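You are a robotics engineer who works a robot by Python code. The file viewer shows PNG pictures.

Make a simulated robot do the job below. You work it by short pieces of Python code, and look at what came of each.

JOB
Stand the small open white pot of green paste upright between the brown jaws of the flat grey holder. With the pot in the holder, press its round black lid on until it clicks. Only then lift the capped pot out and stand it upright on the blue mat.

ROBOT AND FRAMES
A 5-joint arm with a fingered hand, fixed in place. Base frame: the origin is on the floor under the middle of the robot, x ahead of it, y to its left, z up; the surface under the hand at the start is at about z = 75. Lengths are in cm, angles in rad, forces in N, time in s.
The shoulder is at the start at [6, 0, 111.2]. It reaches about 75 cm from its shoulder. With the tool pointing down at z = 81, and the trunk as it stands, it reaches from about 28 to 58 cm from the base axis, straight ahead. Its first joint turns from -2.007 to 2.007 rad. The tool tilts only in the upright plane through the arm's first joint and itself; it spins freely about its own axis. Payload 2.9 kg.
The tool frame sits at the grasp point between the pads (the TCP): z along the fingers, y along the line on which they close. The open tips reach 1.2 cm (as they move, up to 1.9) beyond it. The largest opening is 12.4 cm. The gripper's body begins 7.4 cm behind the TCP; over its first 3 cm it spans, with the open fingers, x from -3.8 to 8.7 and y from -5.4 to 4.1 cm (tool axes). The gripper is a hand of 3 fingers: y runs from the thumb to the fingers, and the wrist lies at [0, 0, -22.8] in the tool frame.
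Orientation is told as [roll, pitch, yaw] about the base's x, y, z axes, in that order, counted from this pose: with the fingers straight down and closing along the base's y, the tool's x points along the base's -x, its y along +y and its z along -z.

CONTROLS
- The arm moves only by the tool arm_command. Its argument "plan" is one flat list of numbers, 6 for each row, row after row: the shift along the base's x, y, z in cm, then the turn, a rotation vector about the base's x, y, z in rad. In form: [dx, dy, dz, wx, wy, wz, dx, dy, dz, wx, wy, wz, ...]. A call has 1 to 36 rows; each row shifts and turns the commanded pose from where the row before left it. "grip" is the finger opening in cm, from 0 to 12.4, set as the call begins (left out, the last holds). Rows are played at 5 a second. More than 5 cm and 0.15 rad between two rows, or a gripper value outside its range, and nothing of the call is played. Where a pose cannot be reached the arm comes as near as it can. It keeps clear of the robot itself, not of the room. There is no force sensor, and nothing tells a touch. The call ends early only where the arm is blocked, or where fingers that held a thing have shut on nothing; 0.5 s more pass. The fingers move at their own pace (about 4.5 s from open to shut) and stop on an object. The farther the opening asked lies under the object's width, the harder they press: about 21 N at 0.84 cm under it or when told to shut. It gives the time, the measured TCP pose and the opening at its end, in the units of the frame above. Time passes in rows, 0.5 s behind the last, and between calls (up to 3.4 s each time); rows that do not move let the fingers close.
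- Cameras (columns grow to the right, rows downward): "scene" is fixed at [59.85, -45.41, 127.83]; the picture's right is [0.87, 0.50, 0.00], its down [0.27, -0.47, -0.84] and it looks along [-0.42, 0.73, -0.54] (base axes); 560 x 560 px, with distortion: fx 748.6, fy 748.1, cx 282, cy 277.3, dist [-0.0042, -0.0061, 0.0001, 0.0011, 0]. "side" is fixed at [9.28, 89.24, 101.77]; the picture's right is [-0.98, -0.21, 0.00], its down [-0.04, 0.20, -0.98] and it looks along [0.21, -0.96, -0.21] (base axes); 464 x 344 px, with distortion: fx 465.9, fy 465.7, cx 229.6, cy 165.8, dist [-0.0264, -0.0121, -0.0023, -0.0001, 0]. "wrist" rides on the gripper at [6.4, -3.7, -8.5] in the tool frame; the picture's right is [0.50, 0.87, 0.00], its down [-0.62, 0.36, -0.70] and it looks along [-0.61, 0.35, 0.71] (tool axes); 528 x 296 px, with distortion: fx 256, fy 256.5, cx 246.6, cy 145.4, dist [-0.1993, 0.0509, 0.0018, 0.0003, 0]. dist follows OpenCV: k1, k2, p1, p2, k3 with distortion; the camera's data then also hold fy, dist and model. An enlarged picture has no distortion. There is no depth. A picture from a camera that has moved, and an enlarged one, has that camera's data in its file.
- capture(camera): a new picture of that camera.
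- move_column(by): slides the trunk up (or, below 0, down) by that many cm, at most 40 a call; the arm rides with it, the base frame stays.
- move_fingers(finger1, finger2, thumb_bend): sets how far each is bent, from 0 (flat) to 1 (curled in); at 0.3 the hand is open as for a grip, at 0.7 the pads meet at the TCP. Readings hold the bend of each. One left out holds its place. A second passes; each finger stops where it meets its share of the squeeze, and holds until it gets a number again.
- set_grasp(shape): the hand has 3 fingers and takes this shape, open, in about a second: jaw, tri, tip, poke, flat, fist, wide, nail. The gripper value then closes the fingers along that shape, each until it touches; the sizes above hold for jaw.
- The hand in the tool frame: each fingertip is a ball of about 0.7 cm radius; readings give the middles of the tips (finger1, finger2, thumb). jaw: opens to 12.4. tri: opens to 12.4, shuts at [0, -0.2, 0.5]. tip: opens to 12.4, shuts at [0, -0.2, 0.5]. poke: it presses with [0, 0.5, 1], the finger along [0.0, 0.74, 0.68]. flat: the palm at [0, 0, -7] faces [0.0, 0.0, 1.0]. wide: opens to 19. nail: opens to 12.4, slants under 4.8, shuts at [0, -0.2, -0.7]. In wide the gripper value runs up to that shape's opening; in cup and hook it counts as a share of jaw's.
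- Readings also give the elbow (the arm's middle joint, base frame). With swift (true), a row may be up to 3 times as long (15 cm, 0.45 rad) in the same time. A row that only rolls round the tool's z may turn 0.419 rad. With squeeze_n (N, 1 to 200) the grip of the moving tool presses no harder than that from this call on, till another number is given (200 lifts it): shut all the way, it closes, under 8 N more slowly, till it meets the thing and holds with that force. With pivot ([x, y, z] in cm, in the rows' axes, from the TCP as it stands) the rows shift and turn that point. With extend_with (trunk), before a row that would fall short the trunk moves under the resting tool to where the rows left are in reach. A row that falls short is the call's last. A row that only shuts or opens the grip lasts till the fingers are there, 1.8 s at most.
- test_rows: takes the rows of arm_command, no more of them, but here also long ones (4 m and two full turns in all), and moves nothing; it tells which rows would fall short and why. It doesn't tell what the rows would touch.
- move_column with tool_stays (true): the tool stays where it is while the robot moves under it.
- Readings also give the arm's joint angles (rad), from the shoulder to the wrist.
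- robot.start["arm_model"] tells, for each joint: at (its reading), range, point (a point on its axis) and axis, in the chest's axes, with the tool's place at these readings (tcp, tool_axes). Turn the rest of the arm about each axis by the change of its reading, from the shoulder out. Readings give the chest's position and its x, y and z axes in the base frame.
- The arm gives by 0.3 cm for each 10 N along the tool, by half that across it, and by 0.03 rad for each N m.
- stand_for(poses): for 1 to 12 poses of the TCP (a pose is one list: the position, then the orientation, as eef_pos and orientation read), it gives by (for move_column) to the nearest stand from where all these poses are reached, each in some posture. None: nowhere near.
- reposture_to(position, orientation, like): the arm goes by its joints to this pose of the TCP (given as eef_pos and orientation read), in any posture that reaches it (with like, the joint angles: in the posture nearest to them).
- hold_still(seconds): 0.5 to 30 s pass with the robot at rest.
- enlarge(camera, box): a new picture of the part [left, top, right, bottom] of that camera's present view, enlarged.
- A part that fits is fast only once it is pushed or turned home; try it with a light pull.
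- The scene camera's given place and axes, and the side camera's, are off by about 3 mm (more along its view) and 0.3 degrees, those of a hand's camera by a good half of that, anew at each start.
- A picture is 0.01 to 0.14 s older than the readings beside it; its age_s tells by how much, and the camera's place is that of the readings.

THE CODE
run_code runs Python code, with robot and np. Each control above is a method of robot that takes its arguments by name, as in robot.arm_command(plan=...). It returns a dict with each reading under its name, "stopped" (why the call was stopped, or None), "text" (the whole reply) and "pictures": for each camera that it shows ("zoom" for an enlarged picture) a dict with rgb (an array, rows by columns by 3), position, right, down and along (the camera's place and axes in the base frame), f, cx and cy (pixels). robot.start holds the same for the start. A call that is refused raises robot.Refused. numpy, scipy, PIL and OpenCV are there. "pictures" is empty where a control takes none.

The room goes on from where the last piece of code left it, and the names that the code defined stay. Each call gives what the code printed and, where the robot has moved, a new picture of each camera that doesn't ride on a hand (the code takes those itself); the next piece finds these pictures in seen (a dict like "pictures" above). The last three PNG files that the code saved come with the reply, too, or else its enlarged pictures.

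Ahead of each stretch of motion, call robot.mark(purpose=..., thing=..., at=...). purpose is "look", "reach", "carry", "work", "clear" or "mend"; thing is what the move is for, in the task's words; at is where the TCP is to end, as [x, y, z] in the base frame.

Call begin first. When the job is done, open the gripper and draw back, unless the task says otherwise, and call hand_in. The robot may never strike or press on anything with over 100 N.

Request:
begin()

```text
The code runs in /workdir/runs/start0.
t: 0.0
eef_pos: [30.14, 23.68, 97.26]
orientation: [-0.003, 0.0, 0.0]
gripper_width: 12.39
shape: jaw
bend: [0.3, 0.3, 0.3]
fingertips: [[5.94, 3.42, 0.55], [-5.89, 3.41, 0.52], [0.04, -6.93, 0.52]]
joint angles: [-0.773, 0.49, 0.0, 1.965, 0.0, 0.686, -0.798]
elbow: [17.93, 11.74, 135.52]
trunk travel left (down, up): [-65.3, 33.7]
chest position: [-0.01, 0.33, 111.09]
chest axes: [[1.0, 0.0004, -0.0001], [-0.0004, 1.0, -0.0021], [0.0001, 0.0021, 1.0]]
at 0 s; pictures: scene, side
```

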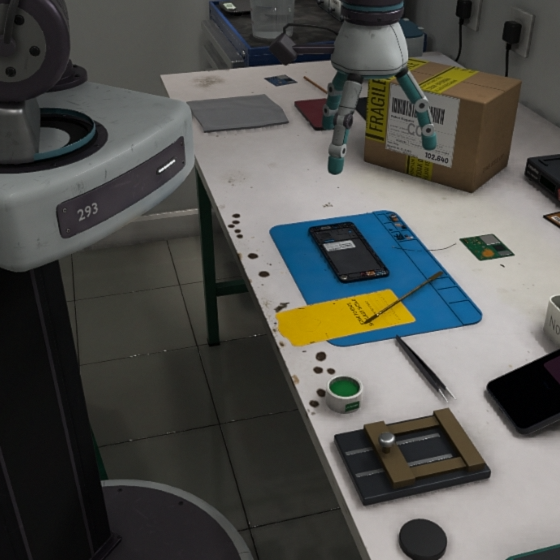

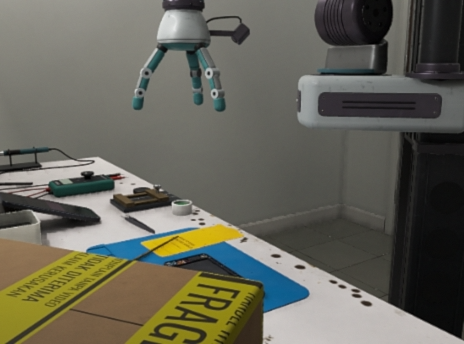

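```python
from PIL import Image
import cv2, json
print(robot.start.keys())
print(robot.start['arm_model'])
def save(p,n): Image.fromarray(p['rgb']).save(n)
z1=robot.enlarge(camera='scene',box=[310,360,510,560])
print(z1['text'])
save(z1['pictures']['zoom'],'a.png')
z2=robot.enlarge(camera='scene',box=[300,350,393,443])
save(z2['pictures']['zoom'],'b.png')
z3=robot.enlarge(camera='side',box=[100,165,210,245])
save(z3['pictures']['zoom'],'c.png')
for z in (z1,z2,z3):
    p=z['pictures']['zoom']; print({k:(v if k!='rgb' else v.shape) for k,v in p.items()})
```

```text
dict_keys(['stopped', 'text', 't', 'eef_pos', 'orientation', 'gripper_width', 'shape', 'bend', 'fingertips', 'joint angles', 'elbow', 'trunk travel left (down, up)', 'chest position', 'chest axes', 'pictures', 'arm_model'])
{'at': [-0.77283, 0.49026, 0.0, 1.96542, 0.0, 0.68522, -0.79849], 'range': [[-1.95477, 1.95477], [-0.31416, 2.70526], [0.0, 0.0], [0.03491, 2.56563], [0.0, 0.0], [-2.00713, 2.00713], [-3.00197, 3.00197]], 'point': [[5.99, -0.21, -9.99], [5.98, -0.23, 0.01], [8.95, 2.65, 7.79], [17.97, 11.4, 24.41], [23.08, 16.39, 20.9], [30.05, 23.22, 9.02], [30.06, 23.24, 2.02]], 'axis': [[0.0001, 0.0021, -1.0], [-0.6981, 0.716, 0.0014], [0.0, 0.0, 0.0], [-0.6981, 0.716, 0.0014], [0.0, 0.0, 0.0], [-0.6981, 0.716, 0.0014], [0.0007, 0.0026, -1.0]], 'slides': [False, False, False, False, False, False, False], 'tcp': [30.07, 23.28, -13.8], 'tool_axes': [[-1.0, -0.0004, -0.0007], [-0.0004, 1.0, 0.0026], [0.0007, 0.0026, -1.0]]}
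2.80 times; it has an f, cx and cy of its own
{'position': array([ 59.85, -45.41, 127.83]), 'right': array([0.8679, 0.4968, 0.    ]), 'down': array([ 0.2703, -0.4721, -0.8391]), 'along': array([-0.4169,  0.7282, -0.544 ]), 'f': 2092.4, 'cx': -77.7, 'cy': -231.3, 'age_s': 0.083, 'rgb': (560, 560, 3)}
{'position': array([ 59.85, -45.41, 127.83]), 'right': array([0.8679, 0.4968, 0.    ]), 'down': array([ 0.2703, -0.4721, -0.8391]), 'along': array([-0.4169,  0.7282, -0.544 ]), 'f': 4504.7, 'cx': -108.0, 'cy': -437.8, 'age_s': 0.083, 'rgb': (560, 560, 3)}
{'position': array([  9.28,  89.24, 101.77]), 'right': array([-0.9769, -0.2136,  0.    ]), 'down': array([-0.044 ,  0.201 , -0.9786]), 'along': array([ 0.2091, -0.956 , -0.2058]), 'f': 1956.8, 'cx': 546.2, 'cy': 8.3, 'age_s': 0.101, 'rgb': (348, 464, 3)}
at 0 s; pictures: a.png, b.png, c.png
```

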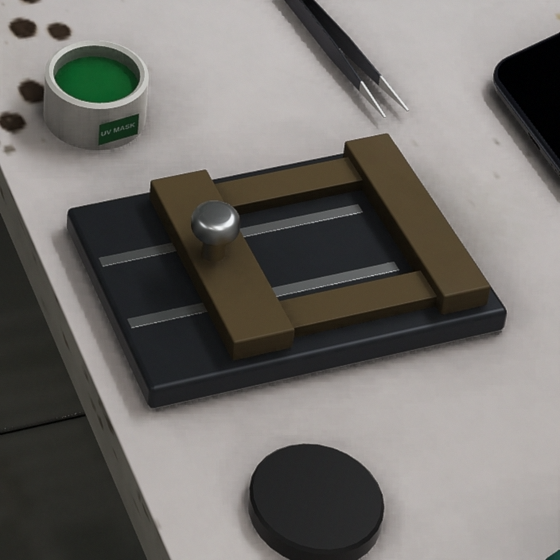

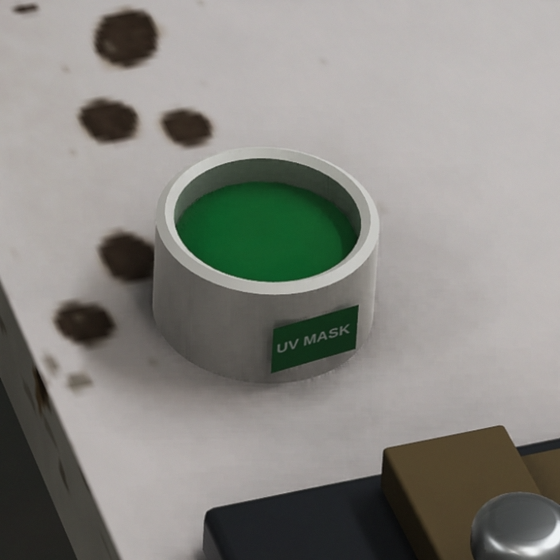

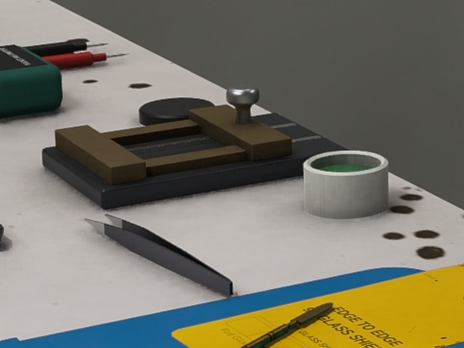

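```python
def ray(p,u,v):
    d=p['right']*(u-p['cx'])/p['f']+p['down']*(v-p['cy'])/p['f']+p['along']
    return np.array(p['position']),d/np.linalg.norm(d)
def onz(p,u,v,z):
    o,d=ray(p,u,v); return o+d*(z-o[2])/d[2]
def proj(p,X):
    X=np.atleast_2d(np.array(X,float))-p['position']
    zz=X@p['along']; return np.stack([p['cx']+p['f']*(X@p['right'])/zz,p['cy']+p['f']*(X@p['down'])/zz],1)
def tri(*obs):
    A=np.zeros((3,3));b=np.zeros(3);rs=[]
    for p,u,v in obs:
        o,d=ray(p,u,v);M=np.eye(3)-np.outer(d,d);A+=M;b+=M@o;rs.append((o,M))
    X=np.linalg.solve(A,b)
    return X,[np.linalg.norm(M@(X-o)) for o,M in rs]
np.set_printoptions(precision=3,suppress=True)
def zoom(c,box,n=None,s=2):
    p=robot.enlarge(camera=c,box=box)['pictures']['zoom']
    if n: Image.fromarray(p['rgb']).resize((p['rgb'].shape[1]*s,p['rgb'].shape[0]*s),Image.BICUBIC).save(n)
    return p
A=z1['pictures']['zoom'];B=z2['pictures']['zoom'];C=z3['pictures']['zoom']
print('pot top',tri((B,267,220),(C,346,162)))
print('knob',tri((A,215,222),(C,242,97)))
D=zoom('side',[105,172,182,229],'a.png')
E=zoom('scene',[380,467,473,560],'b.png')
F=zoom('scene',[370,395,485,510],'c.png')
```

```text
pot top (array([36.372,  8.196, 76.804]), [np.float64(0.11800013913363117), np.float64(0.11800013913364583)])
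knob (array([43.505,  2.334, 77.971]), [np.float64(0.074808800364316), np.float64(0.07480880036431457)])
at 0 s; pictures: a.png, b.png, c.png
```

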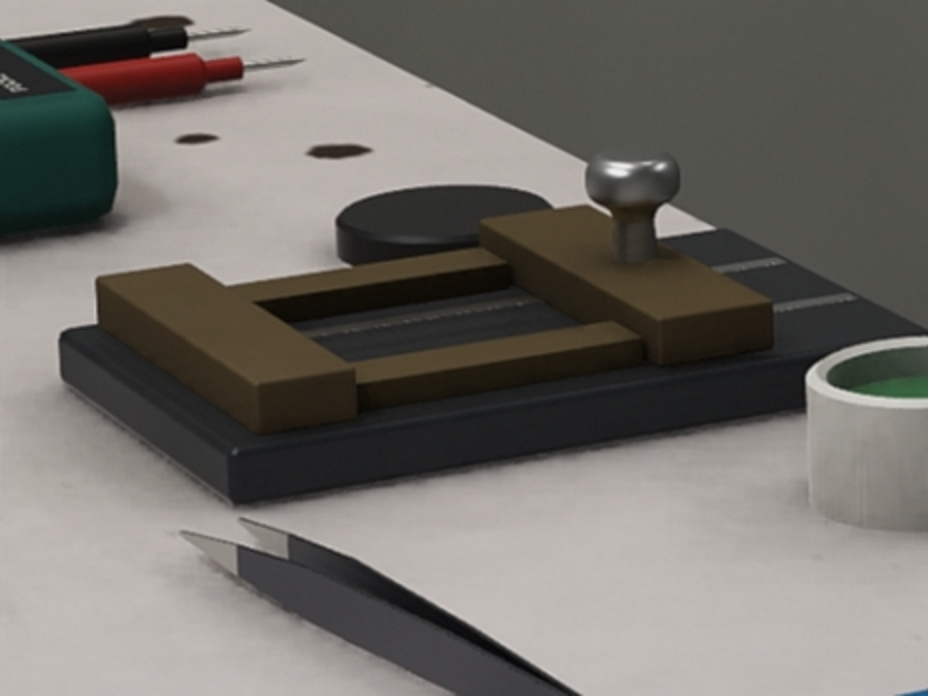

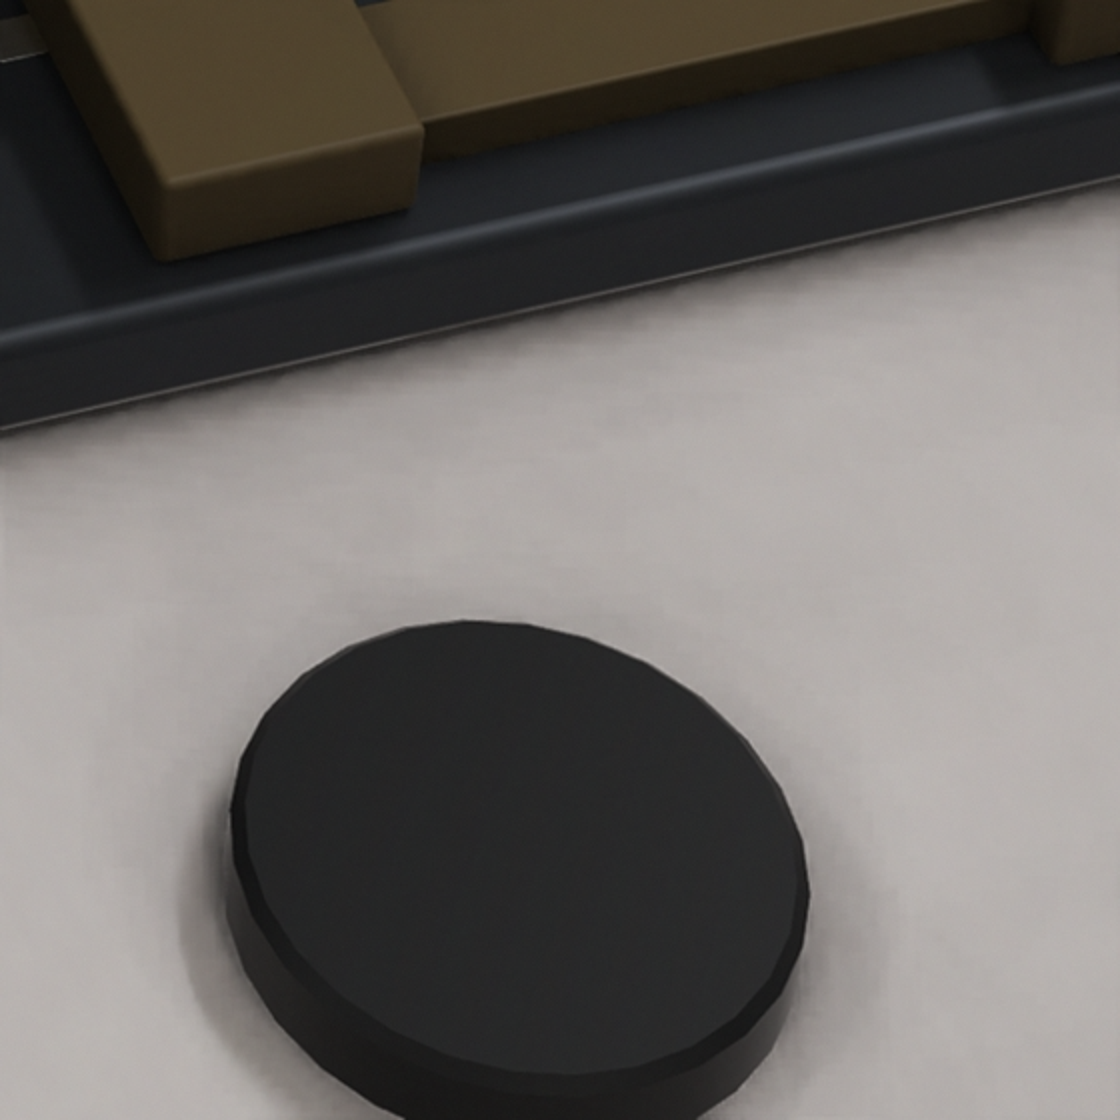

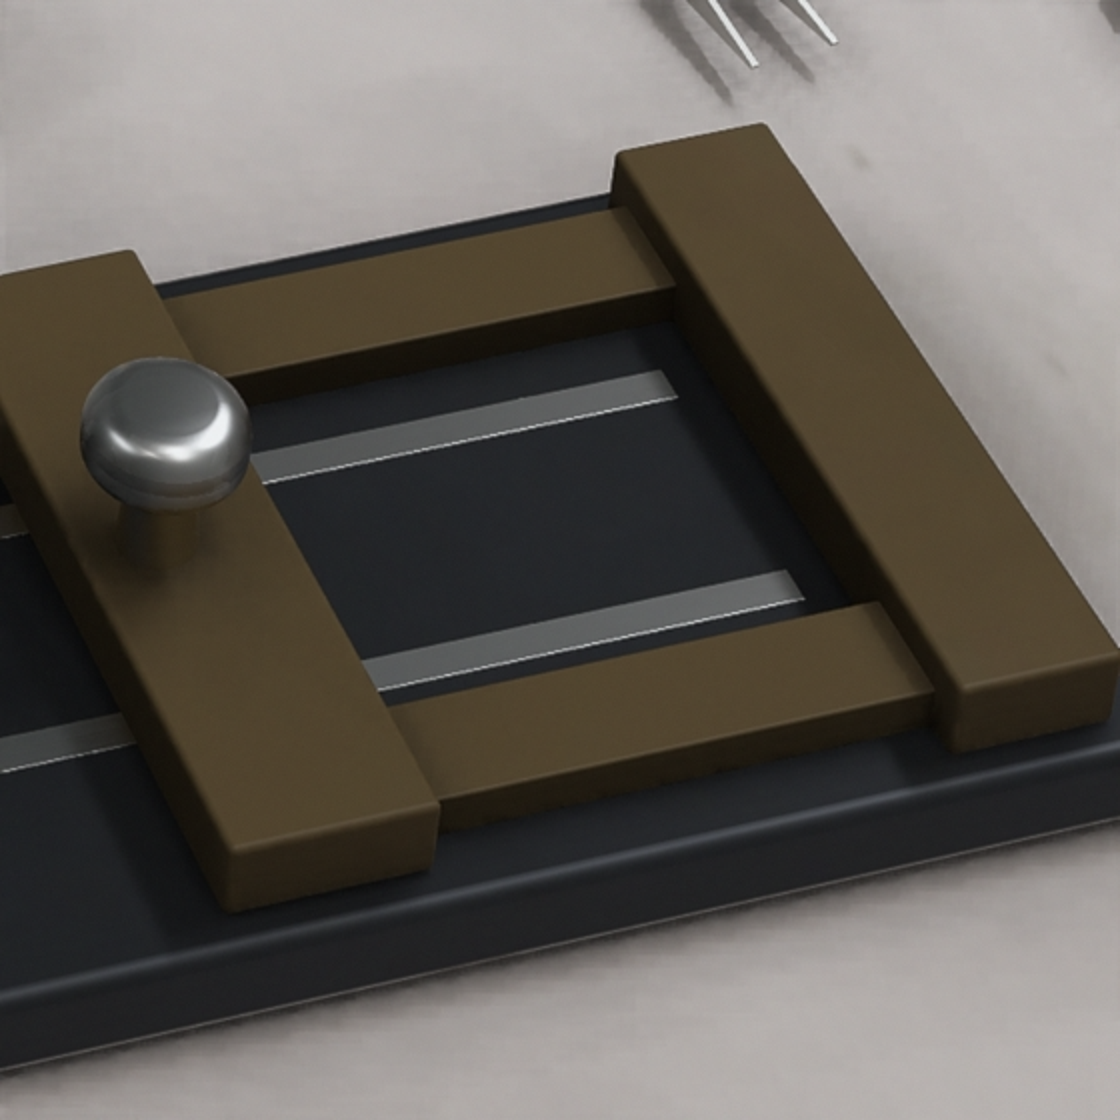

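```python
pairs={'fix+y outer':((766,123),(257,385)),'fix+y inner':((617,153),(354,368)),'fix-y inner':((958,688),(190,264)),'fix-y outer':((1120,650),(97,277)),
'mov+y inner':((133,250),(662,320)),'mov-y inner':((438,803),(480,219)),'mov-y outer':((230,850),(585,206))}
for k,(a,b) in pairs.items():
    print(k,tri((F,a[0]/2,a[1]/2),(D,b[0]/2,b[1]/2)))
print('base -y-x top',tri((A,150,389),(D,724/2,229/2)))
print('base -y+x top',tri((A,506,309),(D,61/2,333/2)))
print('base -y+x bot',tri((A,503,329),(D,61/2,378/2)))
print('tweezer tips',tri((F,756/2,66/2),(D,241/2,520/2)),tri((F,835/2,43/2),(D,181/2,532/2)))
print('spots',tri((B,126,38),(C,430,252)),tri((B,108,120),(C,426,234)),tri((B,187,127),(C,394,236)))
w=robot.capture(camera='wrist')['pictures']['wrist']
print({k:(v if k!='rgb' else v.shape) for k,v in w.items()})
Image.fromarray(w['rgb']).resize((1056,592),Image.BICUBIC).save('a.png')
G=zoom('scene',[260,170,490,400],'b.png')
H=zoom('side',[120,0,260,120],'c.png')
```

```text
fix+y outer (array([46.644, 10.644, 76.625]), [np.float64(0.12203291120743669), np.float64(0.1220329112074325)])
fix+y inner (array([45.498,  9.476, 76.635]), [np.float64(0.10268487391975512), np.float64(0.10268487391976544)])
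fix-y inner (array([50.777,  4.215, 76.638]), [np.float64(0.08962752029295872), np.float64(0.08962752029297522)])
fix-y outer (array([51.933,  5.386, 76.663]), [np.float64(0.10867687497207908), np.float64(0.10867687497208964)])
mov+y inner (array([41.75 ,  5.771, 76.614]), [np.float64(0.13796505916292834), np.float64(0.13796505916291862)])
mov-y inner (array([47.079,  0.481, 76.663]), [np.float64(0.10302775445483235), np.float64(0.10302775445483937)])
mov-y outer (array([45.652, -0.923, 76.614]), [np.float64(0.076873989346876), np.float64(0.07687398934686455)])
base -y-x top (array([43.875, -3.189, 75.701]), [np.float64(0.04287179412316827), np.float64(0.042871794123173455)])
base -y+x top (array([52.558,  5.569, 75.698]), [np.float64(0.11222169184845265), np.float64(0.11222169184845843)])
base -y+x bot (array([52.628,  5.485, 74.876]), [np.float64(0.09466822304535251), np.float64(0.09466822304533089)])
tweezer tips (array([45.896, 12.999, 75.195]), [np.float64(0.118947203068236), np.float64(0.11894720306822584)]) (array([46.518, 13.758, 75.201]), [np.float64(0.10593213221956801), np.float64(0.10593213221955672)])
spots (array([30.938, 13.639, 74.762]), [np.float64(0.11527314085844512), np.float64(0.1152731408584416)]) (array([31.744, 11.379, 74.763]), [np.float64(0.10811766240116863), np.float64(0.10811766240116635)]) (array([33.051, 11.917, 74.754]), [np.float64(0.13330371455683654), np.float64(0.1333037145568447)])
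{'position': array([ 23.72,  19.92, 105.69]), 'right': array([-0.5  ,  0.866, -0.002]), 'down': array([0.617, 0.358, 0.701]), 'along': array([ 0.608,  0.35 , -0.713]), 'f': 256.0, 'cx': 246.6, 'cy': 145.4, 'fy': 256.5, 'dist': array([-0.199,  0.051,  0.002,  0.   ,  0.   ]), 'model': 'radial', 'age_s': 0.087, 'rgb': (296, 528, 3)}
at 0 s; pictures: a.png, b.png, c.png
```

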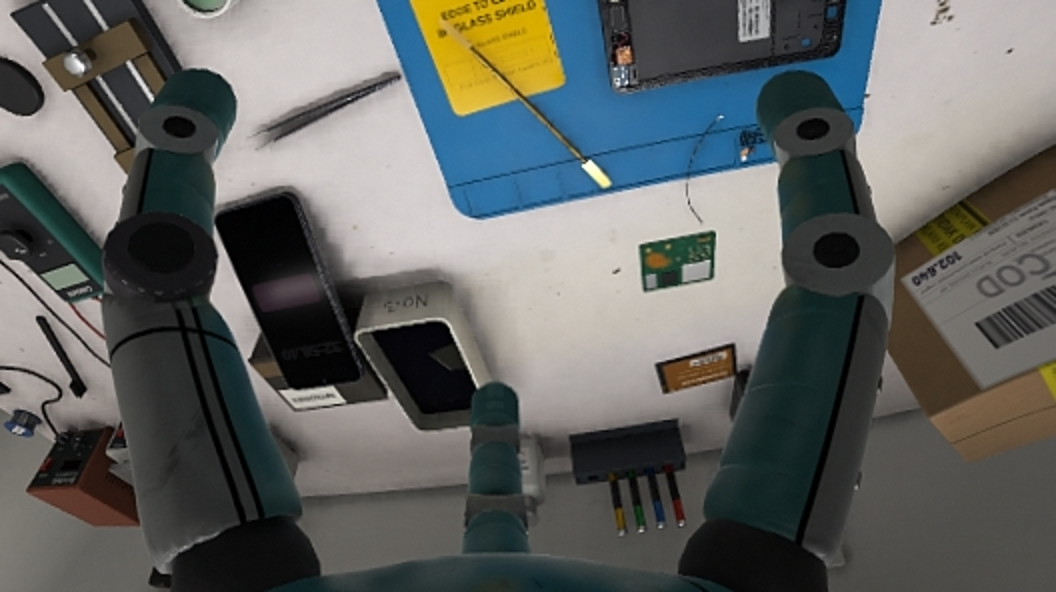

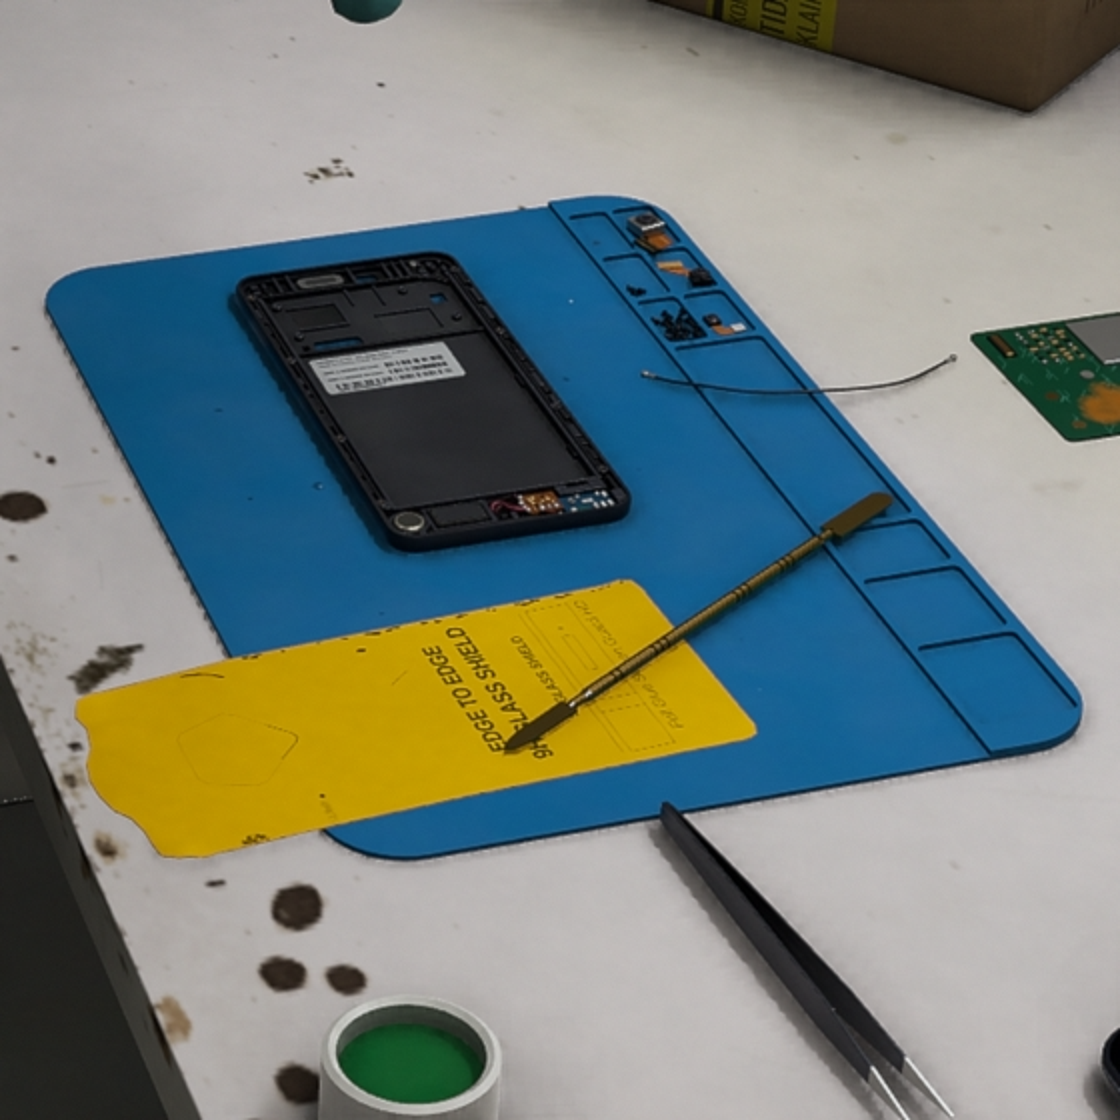

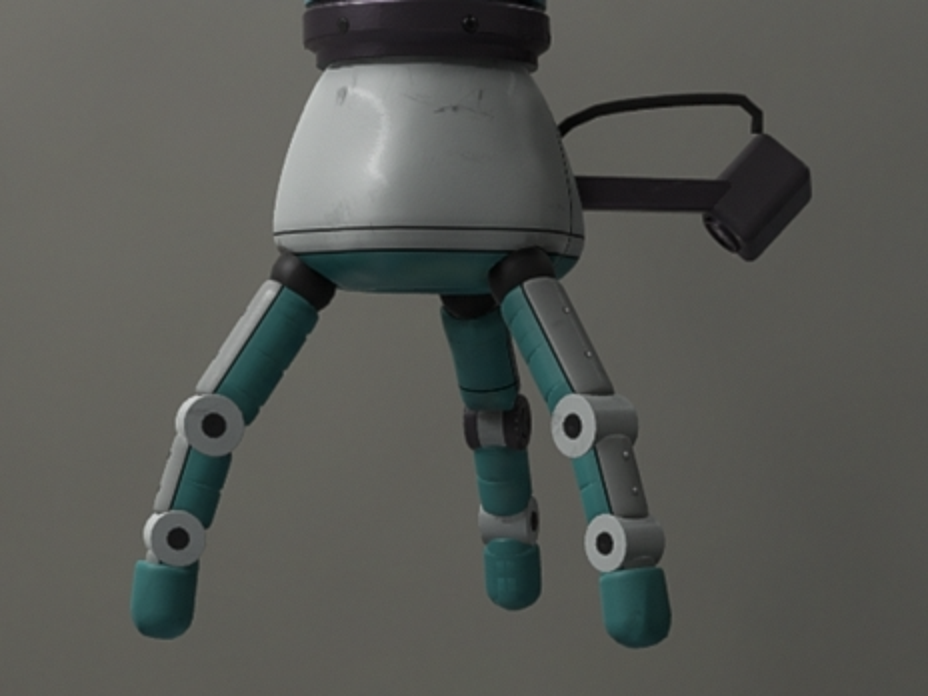

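```python
def circ(P):
    P=np.array(P)[:,:2];M=np.c_[2*P,np.ones(len(P))];s=np.linalg.lstsq(M,(P**2).sum(1),rcond=None)[0]
    r=np.sqrt(s[2]+s[0]**2+s[1]**2);return s[:2],r,np.std(np.linalg.norm(P-s[:2],axis=1))
rim=[(155,219),(379,226),(265,147),(270,294),(190,166),(345,169),(190,272),(350,273)]
print('pot rim',circ([onz(B,u,v,76.8) for u,v in rim]))
bot=[(153,305),(180,351),(220,374),(270,382),(320,373),(360,347),(374,318)]
for z in (74.7,74.8,74.9,75): print('pot bot',z,circ([onz(B,u,v,z) for u,v in bot]))
lid=[(231,812),(262,716),(330,658),(465,620),(585,638),(700,697),(779,790),(809,892),(780,1000),(690,1075),(570,1097),(440,1077),(330,1017),(255,925)]
for z in (75.5,75.7,75.9): print('lid',z,circ([onz(E,u/2,v/2,z) for u,v in lid]))
lidb=[(226,905),(247,985),(285,1040),(335,1082),(400,1117),(705,1117),(745,1085),(780,1030)]
for z in (74.8,75.): print('lidb',z,circ([onz(E,u/2,v/2,z) for u,v in lidb]))
print('lid top tri',tri((E,521/2,848/2),(D,447/2,213/2)))
print('rail',tri((F,676/2,285/2),(D,343/2,362/2)), tri((F,441/2,798/2),(D,478/2,247/2)))
for z in (76.3,):
  for u,v in [(676,285),(235,378),(880,602),(388,706)]: print(onz(F,u/2,v/2,z))
for u,v in [(617,153),(958,688),(133,250),(438,803)]: print(onz(F,u/2,v/2,76.63))
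# top-down map
S=robot.start['pictures']['scene']
def topdown(p,x0,x1,y0,y1,z,res=25):
    xs=np.arange(x0,x1,1/res);ys=np.arange(y1,y0,-1/res)
    X,Y=np.meshgrid(xs,ys);uv=proj(p,np.stack([X.ravel(),Y.ravel(),np.full(X.size,z)],1)).astype(np.float32)
    im=cv2.remap(p['rgb'],uv[:,0].reshape(X.shape),uv[:,1].reshape(X.shape),cv2.INTER_CUBIC)
    for x in range(int(np.ceil(x0/5))*5,int(x1),5):
        cv2.line(im,(int((x-x0)*res),0),(int((x-x0)*res),im.shape[0]),(255,80,80),1);cv2.putText(im,str(x),(int((x-x0)*res)+2,14),0,.5,(255,255,0),1)
    for y in range(int(np.ceil(y0/5))*5,int(y1),5):
        cv2.line(im,(0,int((y1-y)*res)),(im.shape[1],int((y1-y)*res)),(255,80,80),1);cv2.putText(im,str(y),(2,int((y1-y)*res)-2),0,.5,(255,255,0),1)
    return im
I=zoom('scene',[200,200,560,560])
Image.fromarray(topdown(I,5,65,-10,52,74.9,18)).save('a.png')
```

```text
pot rim (array([36.481,  8.252]), np.float64(1.891046093683708), np.float64(0.025814381717319475))
pot bot 74.7 (array([36.428,  8.418]), np.float64(1.905384554181482), np.float64(0.009377220968120775))
pot bot 74.8 (array([36.472,  8.317]), np.float64(1.9017982854933642), np.float64(0.009359571389785507))
pot bot 74.9 (array([36.516,  8.216]), np.float64(1.89821201680438), np.float64(0.009341921811453229))
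pot bot 75 (array([36.56 ,  8.114]), np.float64(1.8946257481160167), np.float64(0.009324272233118654))
lid 75.5 (array([49.885, -4.29 ]), np.float64(1.990436185037215), np.float64(0.009375677607331354))
lid 75.7 (array([49.923, -4.447]), np.float64(1.9828289380102402), np.float64(0.009339844709921821))
lid 75.9 (array([49.961, -4.604]), np.float64(1.975221690979941), np.float64(0.009304011812511977))
lidb 74.8 (array([49.863, -4.223]), np.float64(1.9895351427975454), np.float64(0.017242846701233126))
lidb 75.0 (array([49.901, -4.379]), np.float64(1.9820317102397063), np.float64(0.017177816164924767))
lid top tri (array([49.751, -4.226, 75.412]), [np.float64(0.12934034303130573), np.float64(0.12934034303131065)])
rail (array([46.442,  8.201, 76.329]), [np.float64(0.26882555270555125), np.float64(0.26882555270555253)]) (array([46.973,  0.896, 76.273]), [np.float64(0.11518070295859813), np.float64(0.11518070295859409)])
[46.67   8.372 76.3  ]
[43.349  4.984 76.3  ]
[49.811  5.277 76.3  ]
[46.242  1.732 76.3  ]
[45.587  9.535 76.63 ]
[50.853  4.275 76.63 ]
[41.883  5.807 76.63 ]
[47.163  0.557 76.63 ]
at 0 s; pictures: a.png
```

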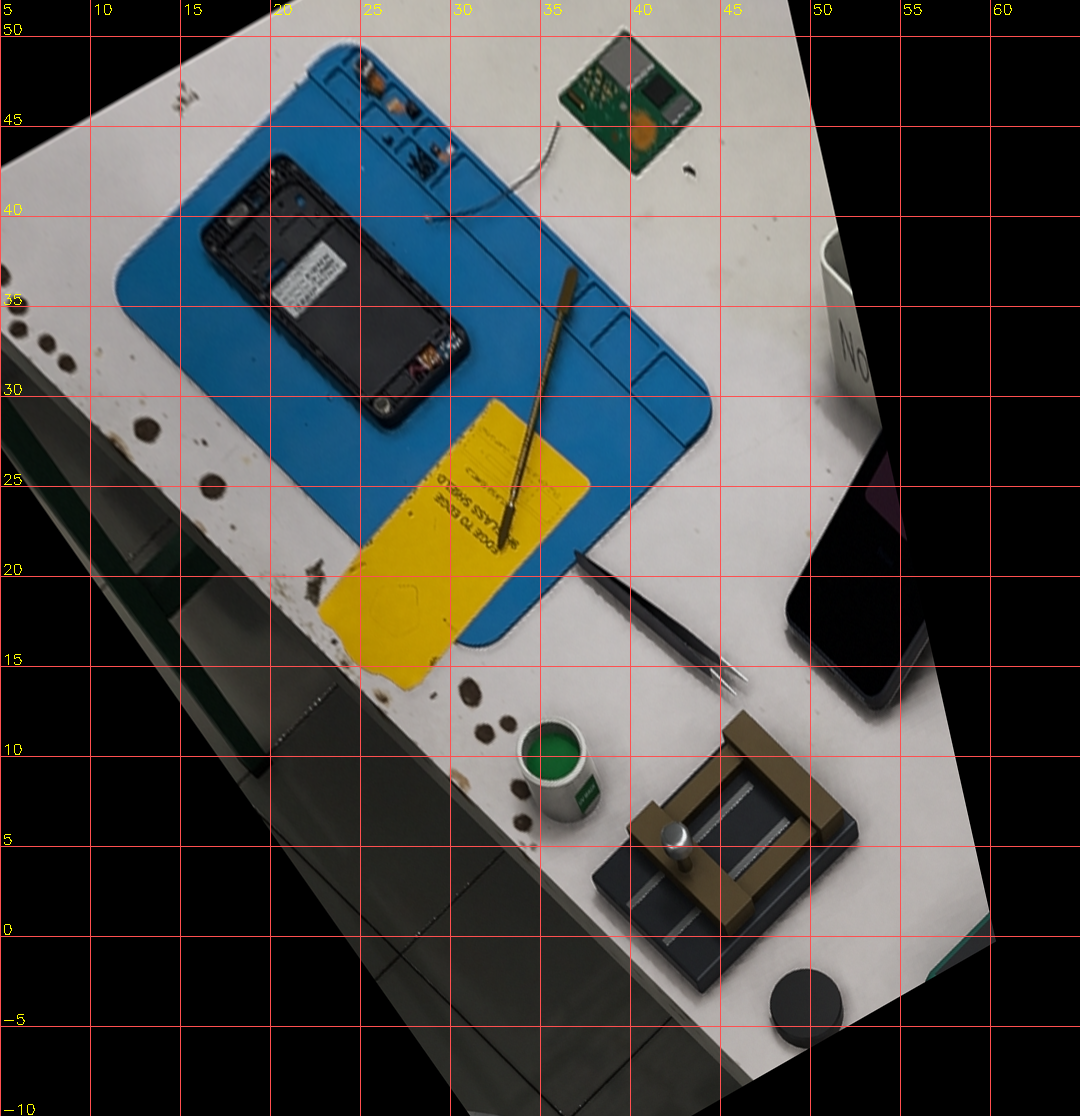

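```python
from scipy.spatial.transform import Rotation as Rot
R0=np.diag([-1.,1,-1])
def toolR(r): return Rot.from_euler('xyz',r['orientation']).as_matrix()@R0
def tips(r): return np.array(r['eef_pos'])+np.array(r['fingertips'])@toolR(r).T
def draw(p,n,pts=(),balls=(),curves=(),s=2,gain=1.0):
    im=np.array(Image.fromarray(p['rgb']).resize((p['rgb'].shape[1]*s,p['rgb'].shape[0]*s),Image.BICUBIC))
    if gain!=1: im=(255*(im/255.)**(1/gain)).astype(np.uint8)
    T=lambda X:(proj(p,X)+.5)*s-.5
    for X in pts:
        u=T(X)[0];cv2.drawMarker(im,(int(round(u[0])),int(round(u[1]))),(255,0,0),cv2.MARKER_CROSS,12,1)
    for X in balls:
        u=T(X)[0];r=0.7*p['f']*s/((X-p['position'])@p['along'])
        cv2.circle(im,(int(round(u[0])),int(round(u[1]))),int(round(r)),(255,255,0),1)
    for c in curves:
        cv2.polylines(im,[np.round(T(c)*16).astype(np.int32)],True,(255,0,255),1,cv2.LINE_AA,4)
    Image.fromarray(im).save(n)
def ring(c,r): 
    a=np.linspace(0,2*np.pi,72,endpoint=False);return np.array(c)+np.stack([r*np.cos(a),r*np.sin(a),0*a],1)
r0=robot.start
J=zoom('scene',[320,70,450,200])
draw(J,'a.png',balls=tips(r0));draw(H,'b.png',balls=tips(r0))
W0=zoom('wrist',[0,0,264,148]);draw(W0,'c.png',balls=tips(r0),pts=[[43.505,2.334,77.971],[45.896,12.999,75.195],[46.518,13.758,75.2],[41.75,5.771,76.614],[47.079,.481,76.663],[45.652,-.923,76.614]],curves=[ring([36.48,8.25,76.8],1.9),ring([49.88,-4.29,75.5],2)])
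```

```text
at 0 s; pictures: a.png, b.png, c.png
```

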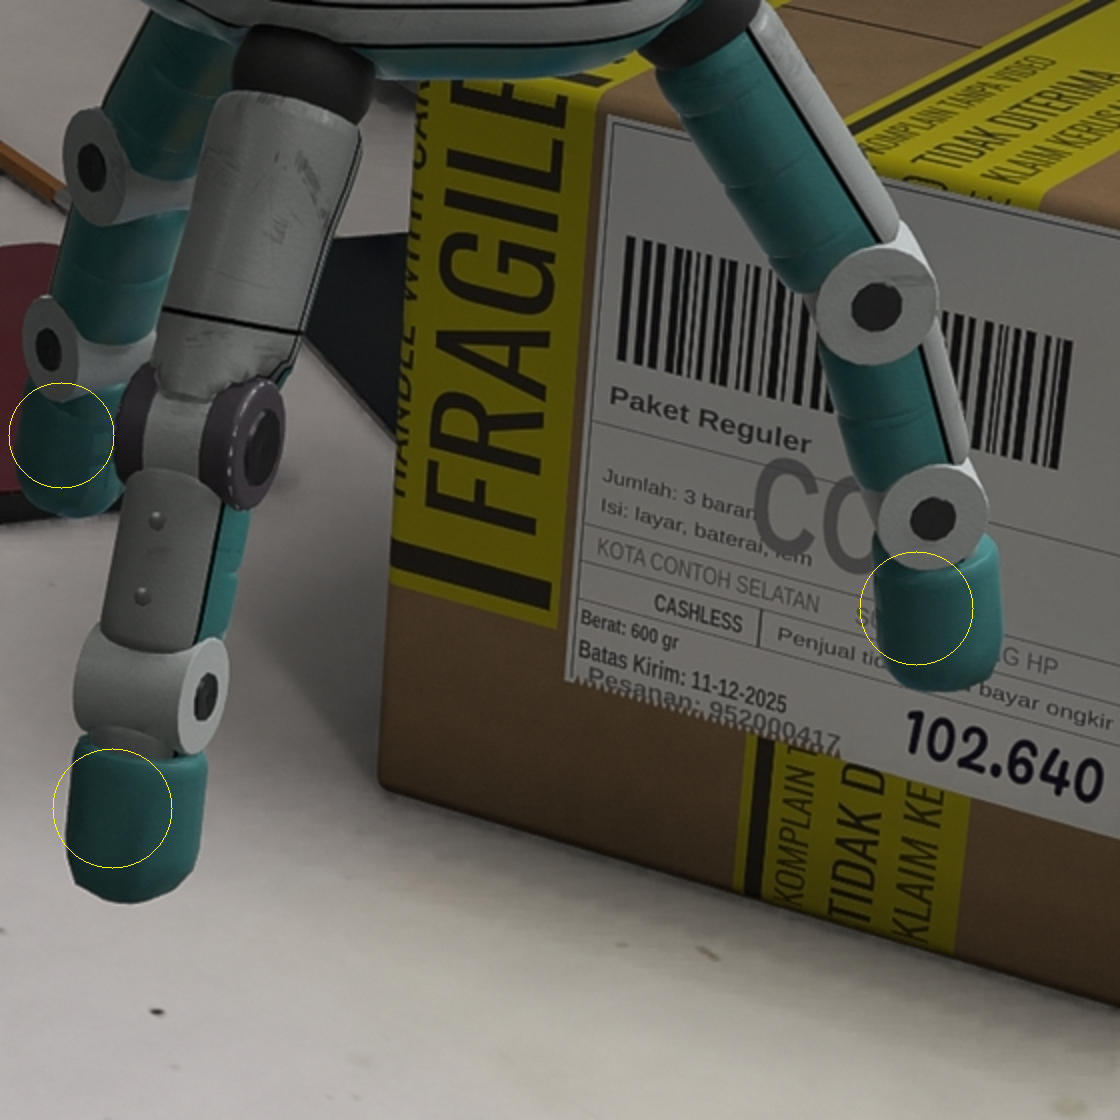

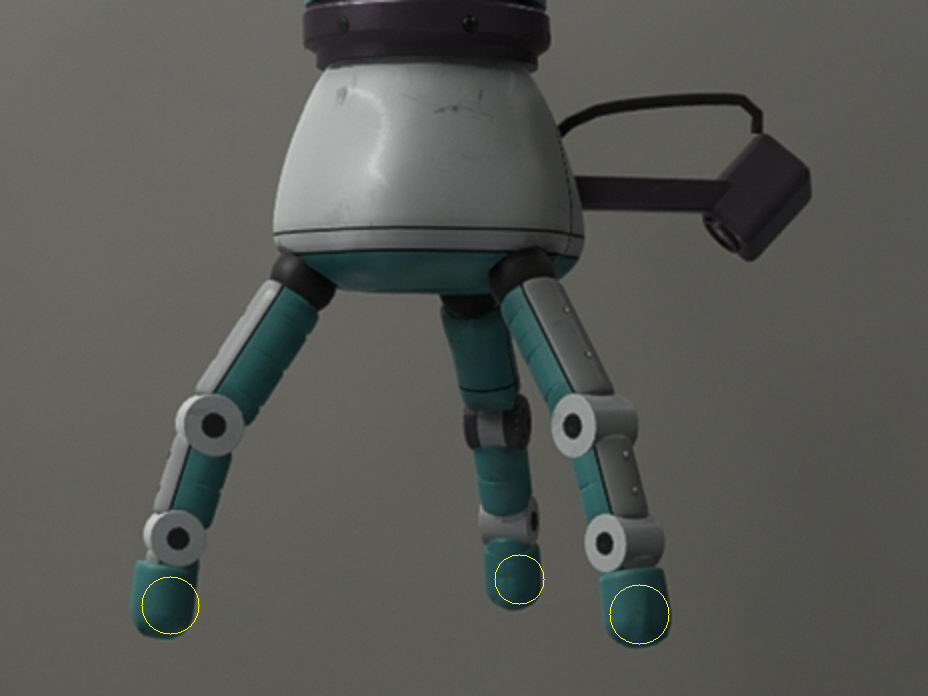

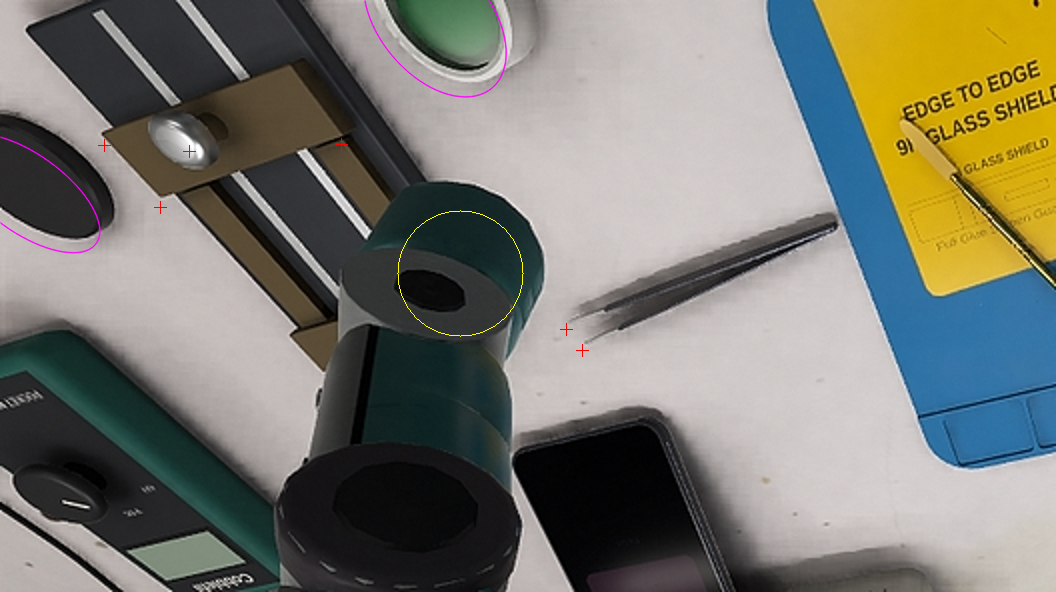

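```python
W1=zoom('wrist',[264,0,528,148],'a.png')
W2=zoom('wrist',[170,0,380,118],'b.png')
K=zoom('side',[120,195,380,344],'c.png')
print(K['rgb'].shape,W2['rgb'].shape)
```

```text
(348, 464, 3) (296, 528, 3)
at 0 s; pictures: a.png, b.png, c.png
```

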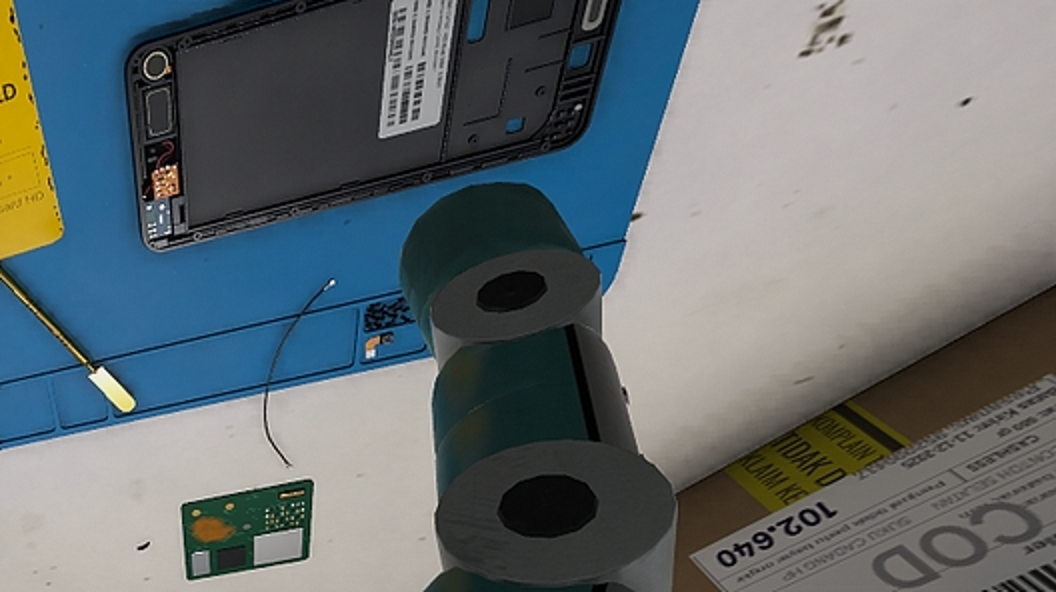

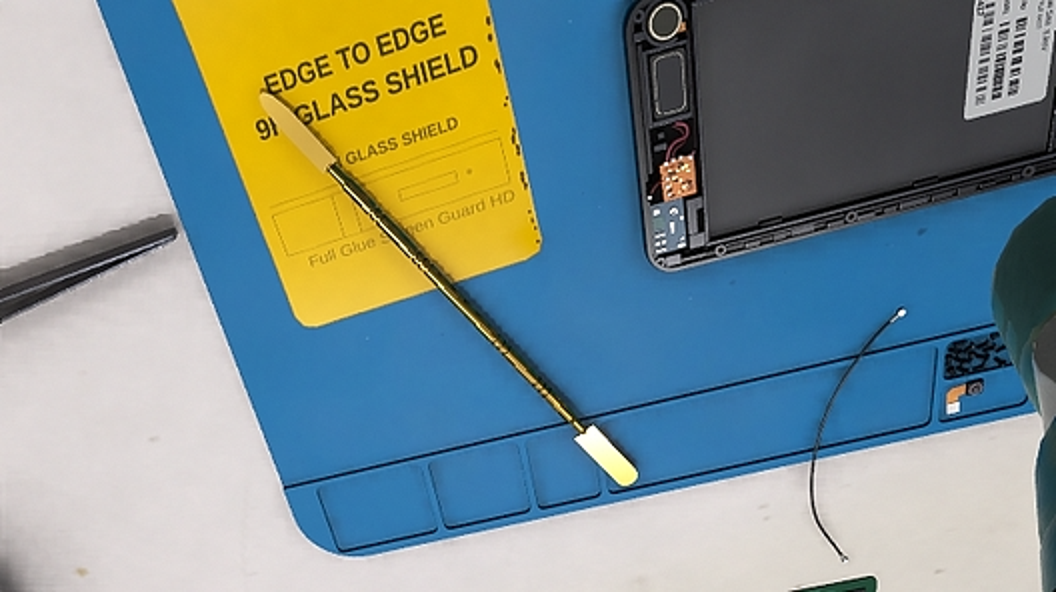

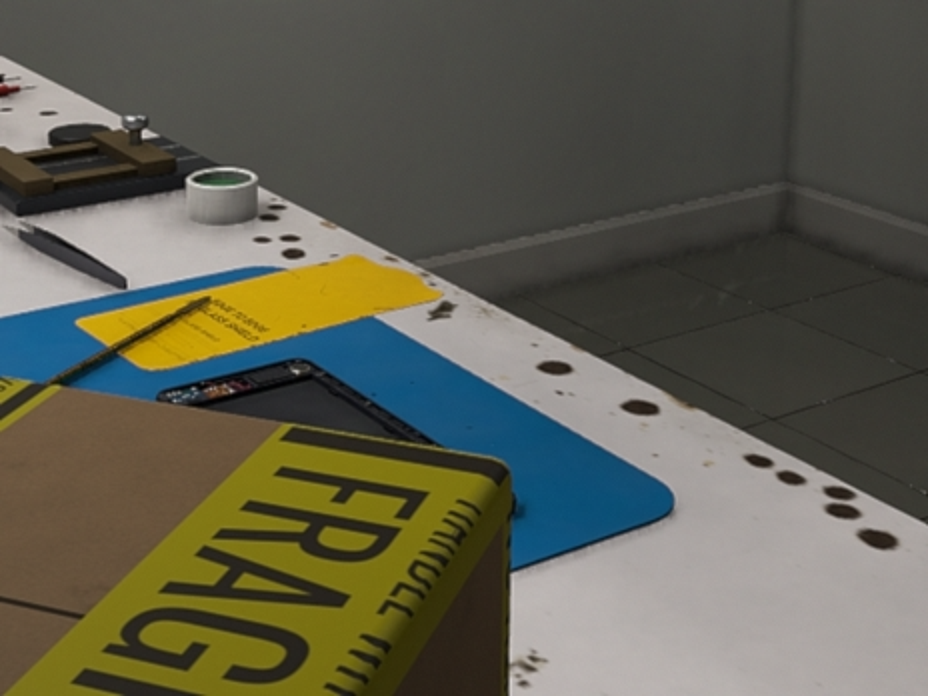

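```python
cmd=np.array(r0['eef_pos'],float)
def rows_for(way,step=3.0,rot=(0,0,0),start=None,blend=2.0,nmin=2):
    P=[np.array(cmd if start is None else start,float)]+[np.array(w,float) for w in way]
    Q=[P[0]]
    for i in range(1,len(P)-1):
        a,b,c=P[i-1],P[i],P[i+1];la,lc=np.linalg.norm(a-b),np.linalg.norm(c-b)
        p=b+(a-b)/la*min(blend,la/2);q=b+(c-b)/lc*min(blend,lc/2)
        for t in np.linspace(0,1,12): Q.append((1-t)**2*p+2*t*(1-t)*b+t*t*q)
    Q.append(P[-1]);Q=np.array(Q)
    s=np.r_[0,np.cumsum(np.linalg.norm(np.diff(Q,axis=0),axis=1)+1e-9)]
    n=max(nmin,int(np.ceil(1.5*s[-1]/step)),int(np.ceil(1.5*np.linalg.norm(rot)/0.14)))
    t=np.linspace(0,1,n+1);e=3*t**2-2*t**3
    X=np.stack([np.interp(e*s[-1],s,Q[:,k]) for k in range(3)],1)
    return np.c_[np.diff(X,axis=0),np.outer(np.diff(e),rot)]
def show(r):
    print({k:r[k] for k in ('t','stopped','eef_pos','orientation','gripper_width','bend','fingertips','chest position')})
def go(way,grip=None,squeeze=None,**k):
    global cmd,last
    rows=rows_for(way,**k);kw={}
    if grip is not None: kw['grip']=grip
    if squeeze is not None: kw['squeeze_n']=squeeze
    r=robot.arm_command(plan=[float(x) for x in rows.ravel()],**kw)
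    cmd=np.array(way[-1],float);last=r;print('cmd',cmd,len(rows),'rows');show(r);return r
for tgt in ([36.3,8.3,77.5],[46.3,5,78],[49.8,-4.3,76.5],[21,28,77.5],[39,28,77.5]):
    print(robot.test_rows(plan=list(np.array(tgt)-cmd)+[0,0,0])['text'])
robot.mark(purpose='reach',thing='small open white pot of green paste',at=[36.3,8.3,77.6])
r1=go([[36.3,8.3,87],[36.3,8.3,81.5]],grip=6.0,step=3.5,blend=8)
print(r1['text'])
W3=zoom('wrist',[0,0,528,296],'a.png')
L=zoom('scene',[290,285,420,415],'b.png')
M=zoom('side',[130,135,240,218],'c.png')
```

```text
every row is in reach
fingertips at the last pose, as now bent (base frame): [[30.3, 11.6, 77.0], [42.1, 11.6, 77.0], [36.2, 1.3, 77.0]]
every row is in reach
fingertips at the last pose, as now bent (base frame): [[40.3, 8.3, 77.5], [52.1, 8.3, 77.5], [46.2, -2.0, 77.5]]
every row is in reach
fingertips at the last pose, as now bent (base frame): [[43.8, -1.0, 76.0], [55.6, -1.0, 76.0], [49.7, -11.3, 76.0]]
every row is in reach
fingertips at the last pose, as now bent (base frame): [[15.0, 31.3, 77.0], [26.8, 31.3, 77.0], [20.9, 21.0, 77.0]]
every row is in reach
fingertips at the last pose, as now bent (base frame): [[33.0, 31.3, 77.0], [44.8, 31.3, 77.0], [38.9, 21.0, 77.0]]
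cmd [36.3  8.3 81.5] 11 rows
{'t': 3.2, 'stopped': None, 'eef_pos': [36.33, 8.27, 81.49], 'orientation': [-0.003, 0.0, 0.0], 'gripper_width': 6.03, 'bend': [0.51, 0.51, 0.5], 'fingertips': [[3.23, 1.87, 0.59], [-3.22, 1.84, 0.49], [-0.03, -3.65, 0.49]], 'chest position': [0.06, 0.21, 111.13]}
t: 3.2
eef_pos: [36.33, 8.27, 81.49]
orientation: [-0.003, 0.0, 0.0]
gripper_width: 6.03
shape: jaw
bend: [0.51, 0.51, 0.5]
fingertips: [[3.23, 1.87, 0.59], [-3.22, 1.84, 0.49], [-0.03, -3.65, 0.49]]
joint angles: [-0.262, 0.916, 0.0, 2.105, 0.0, 0.12, -1.311]
elbow: [30.39, 6.55, 126.3]
joints allow a turn about the tool's z of: [4.189, -1.571]
trunk travel left (down, up): [-65.3, 33.7]
chest position: [0.06, 0.21, 111.13]
chest axes: [[1.0, 0.0, -0.0007], [0.0, 1.0, -0.0016], [0.0007, 0.0016, 1.0]]
at 3 s; pictures: scene, side, a.png, b.png, c.png
```

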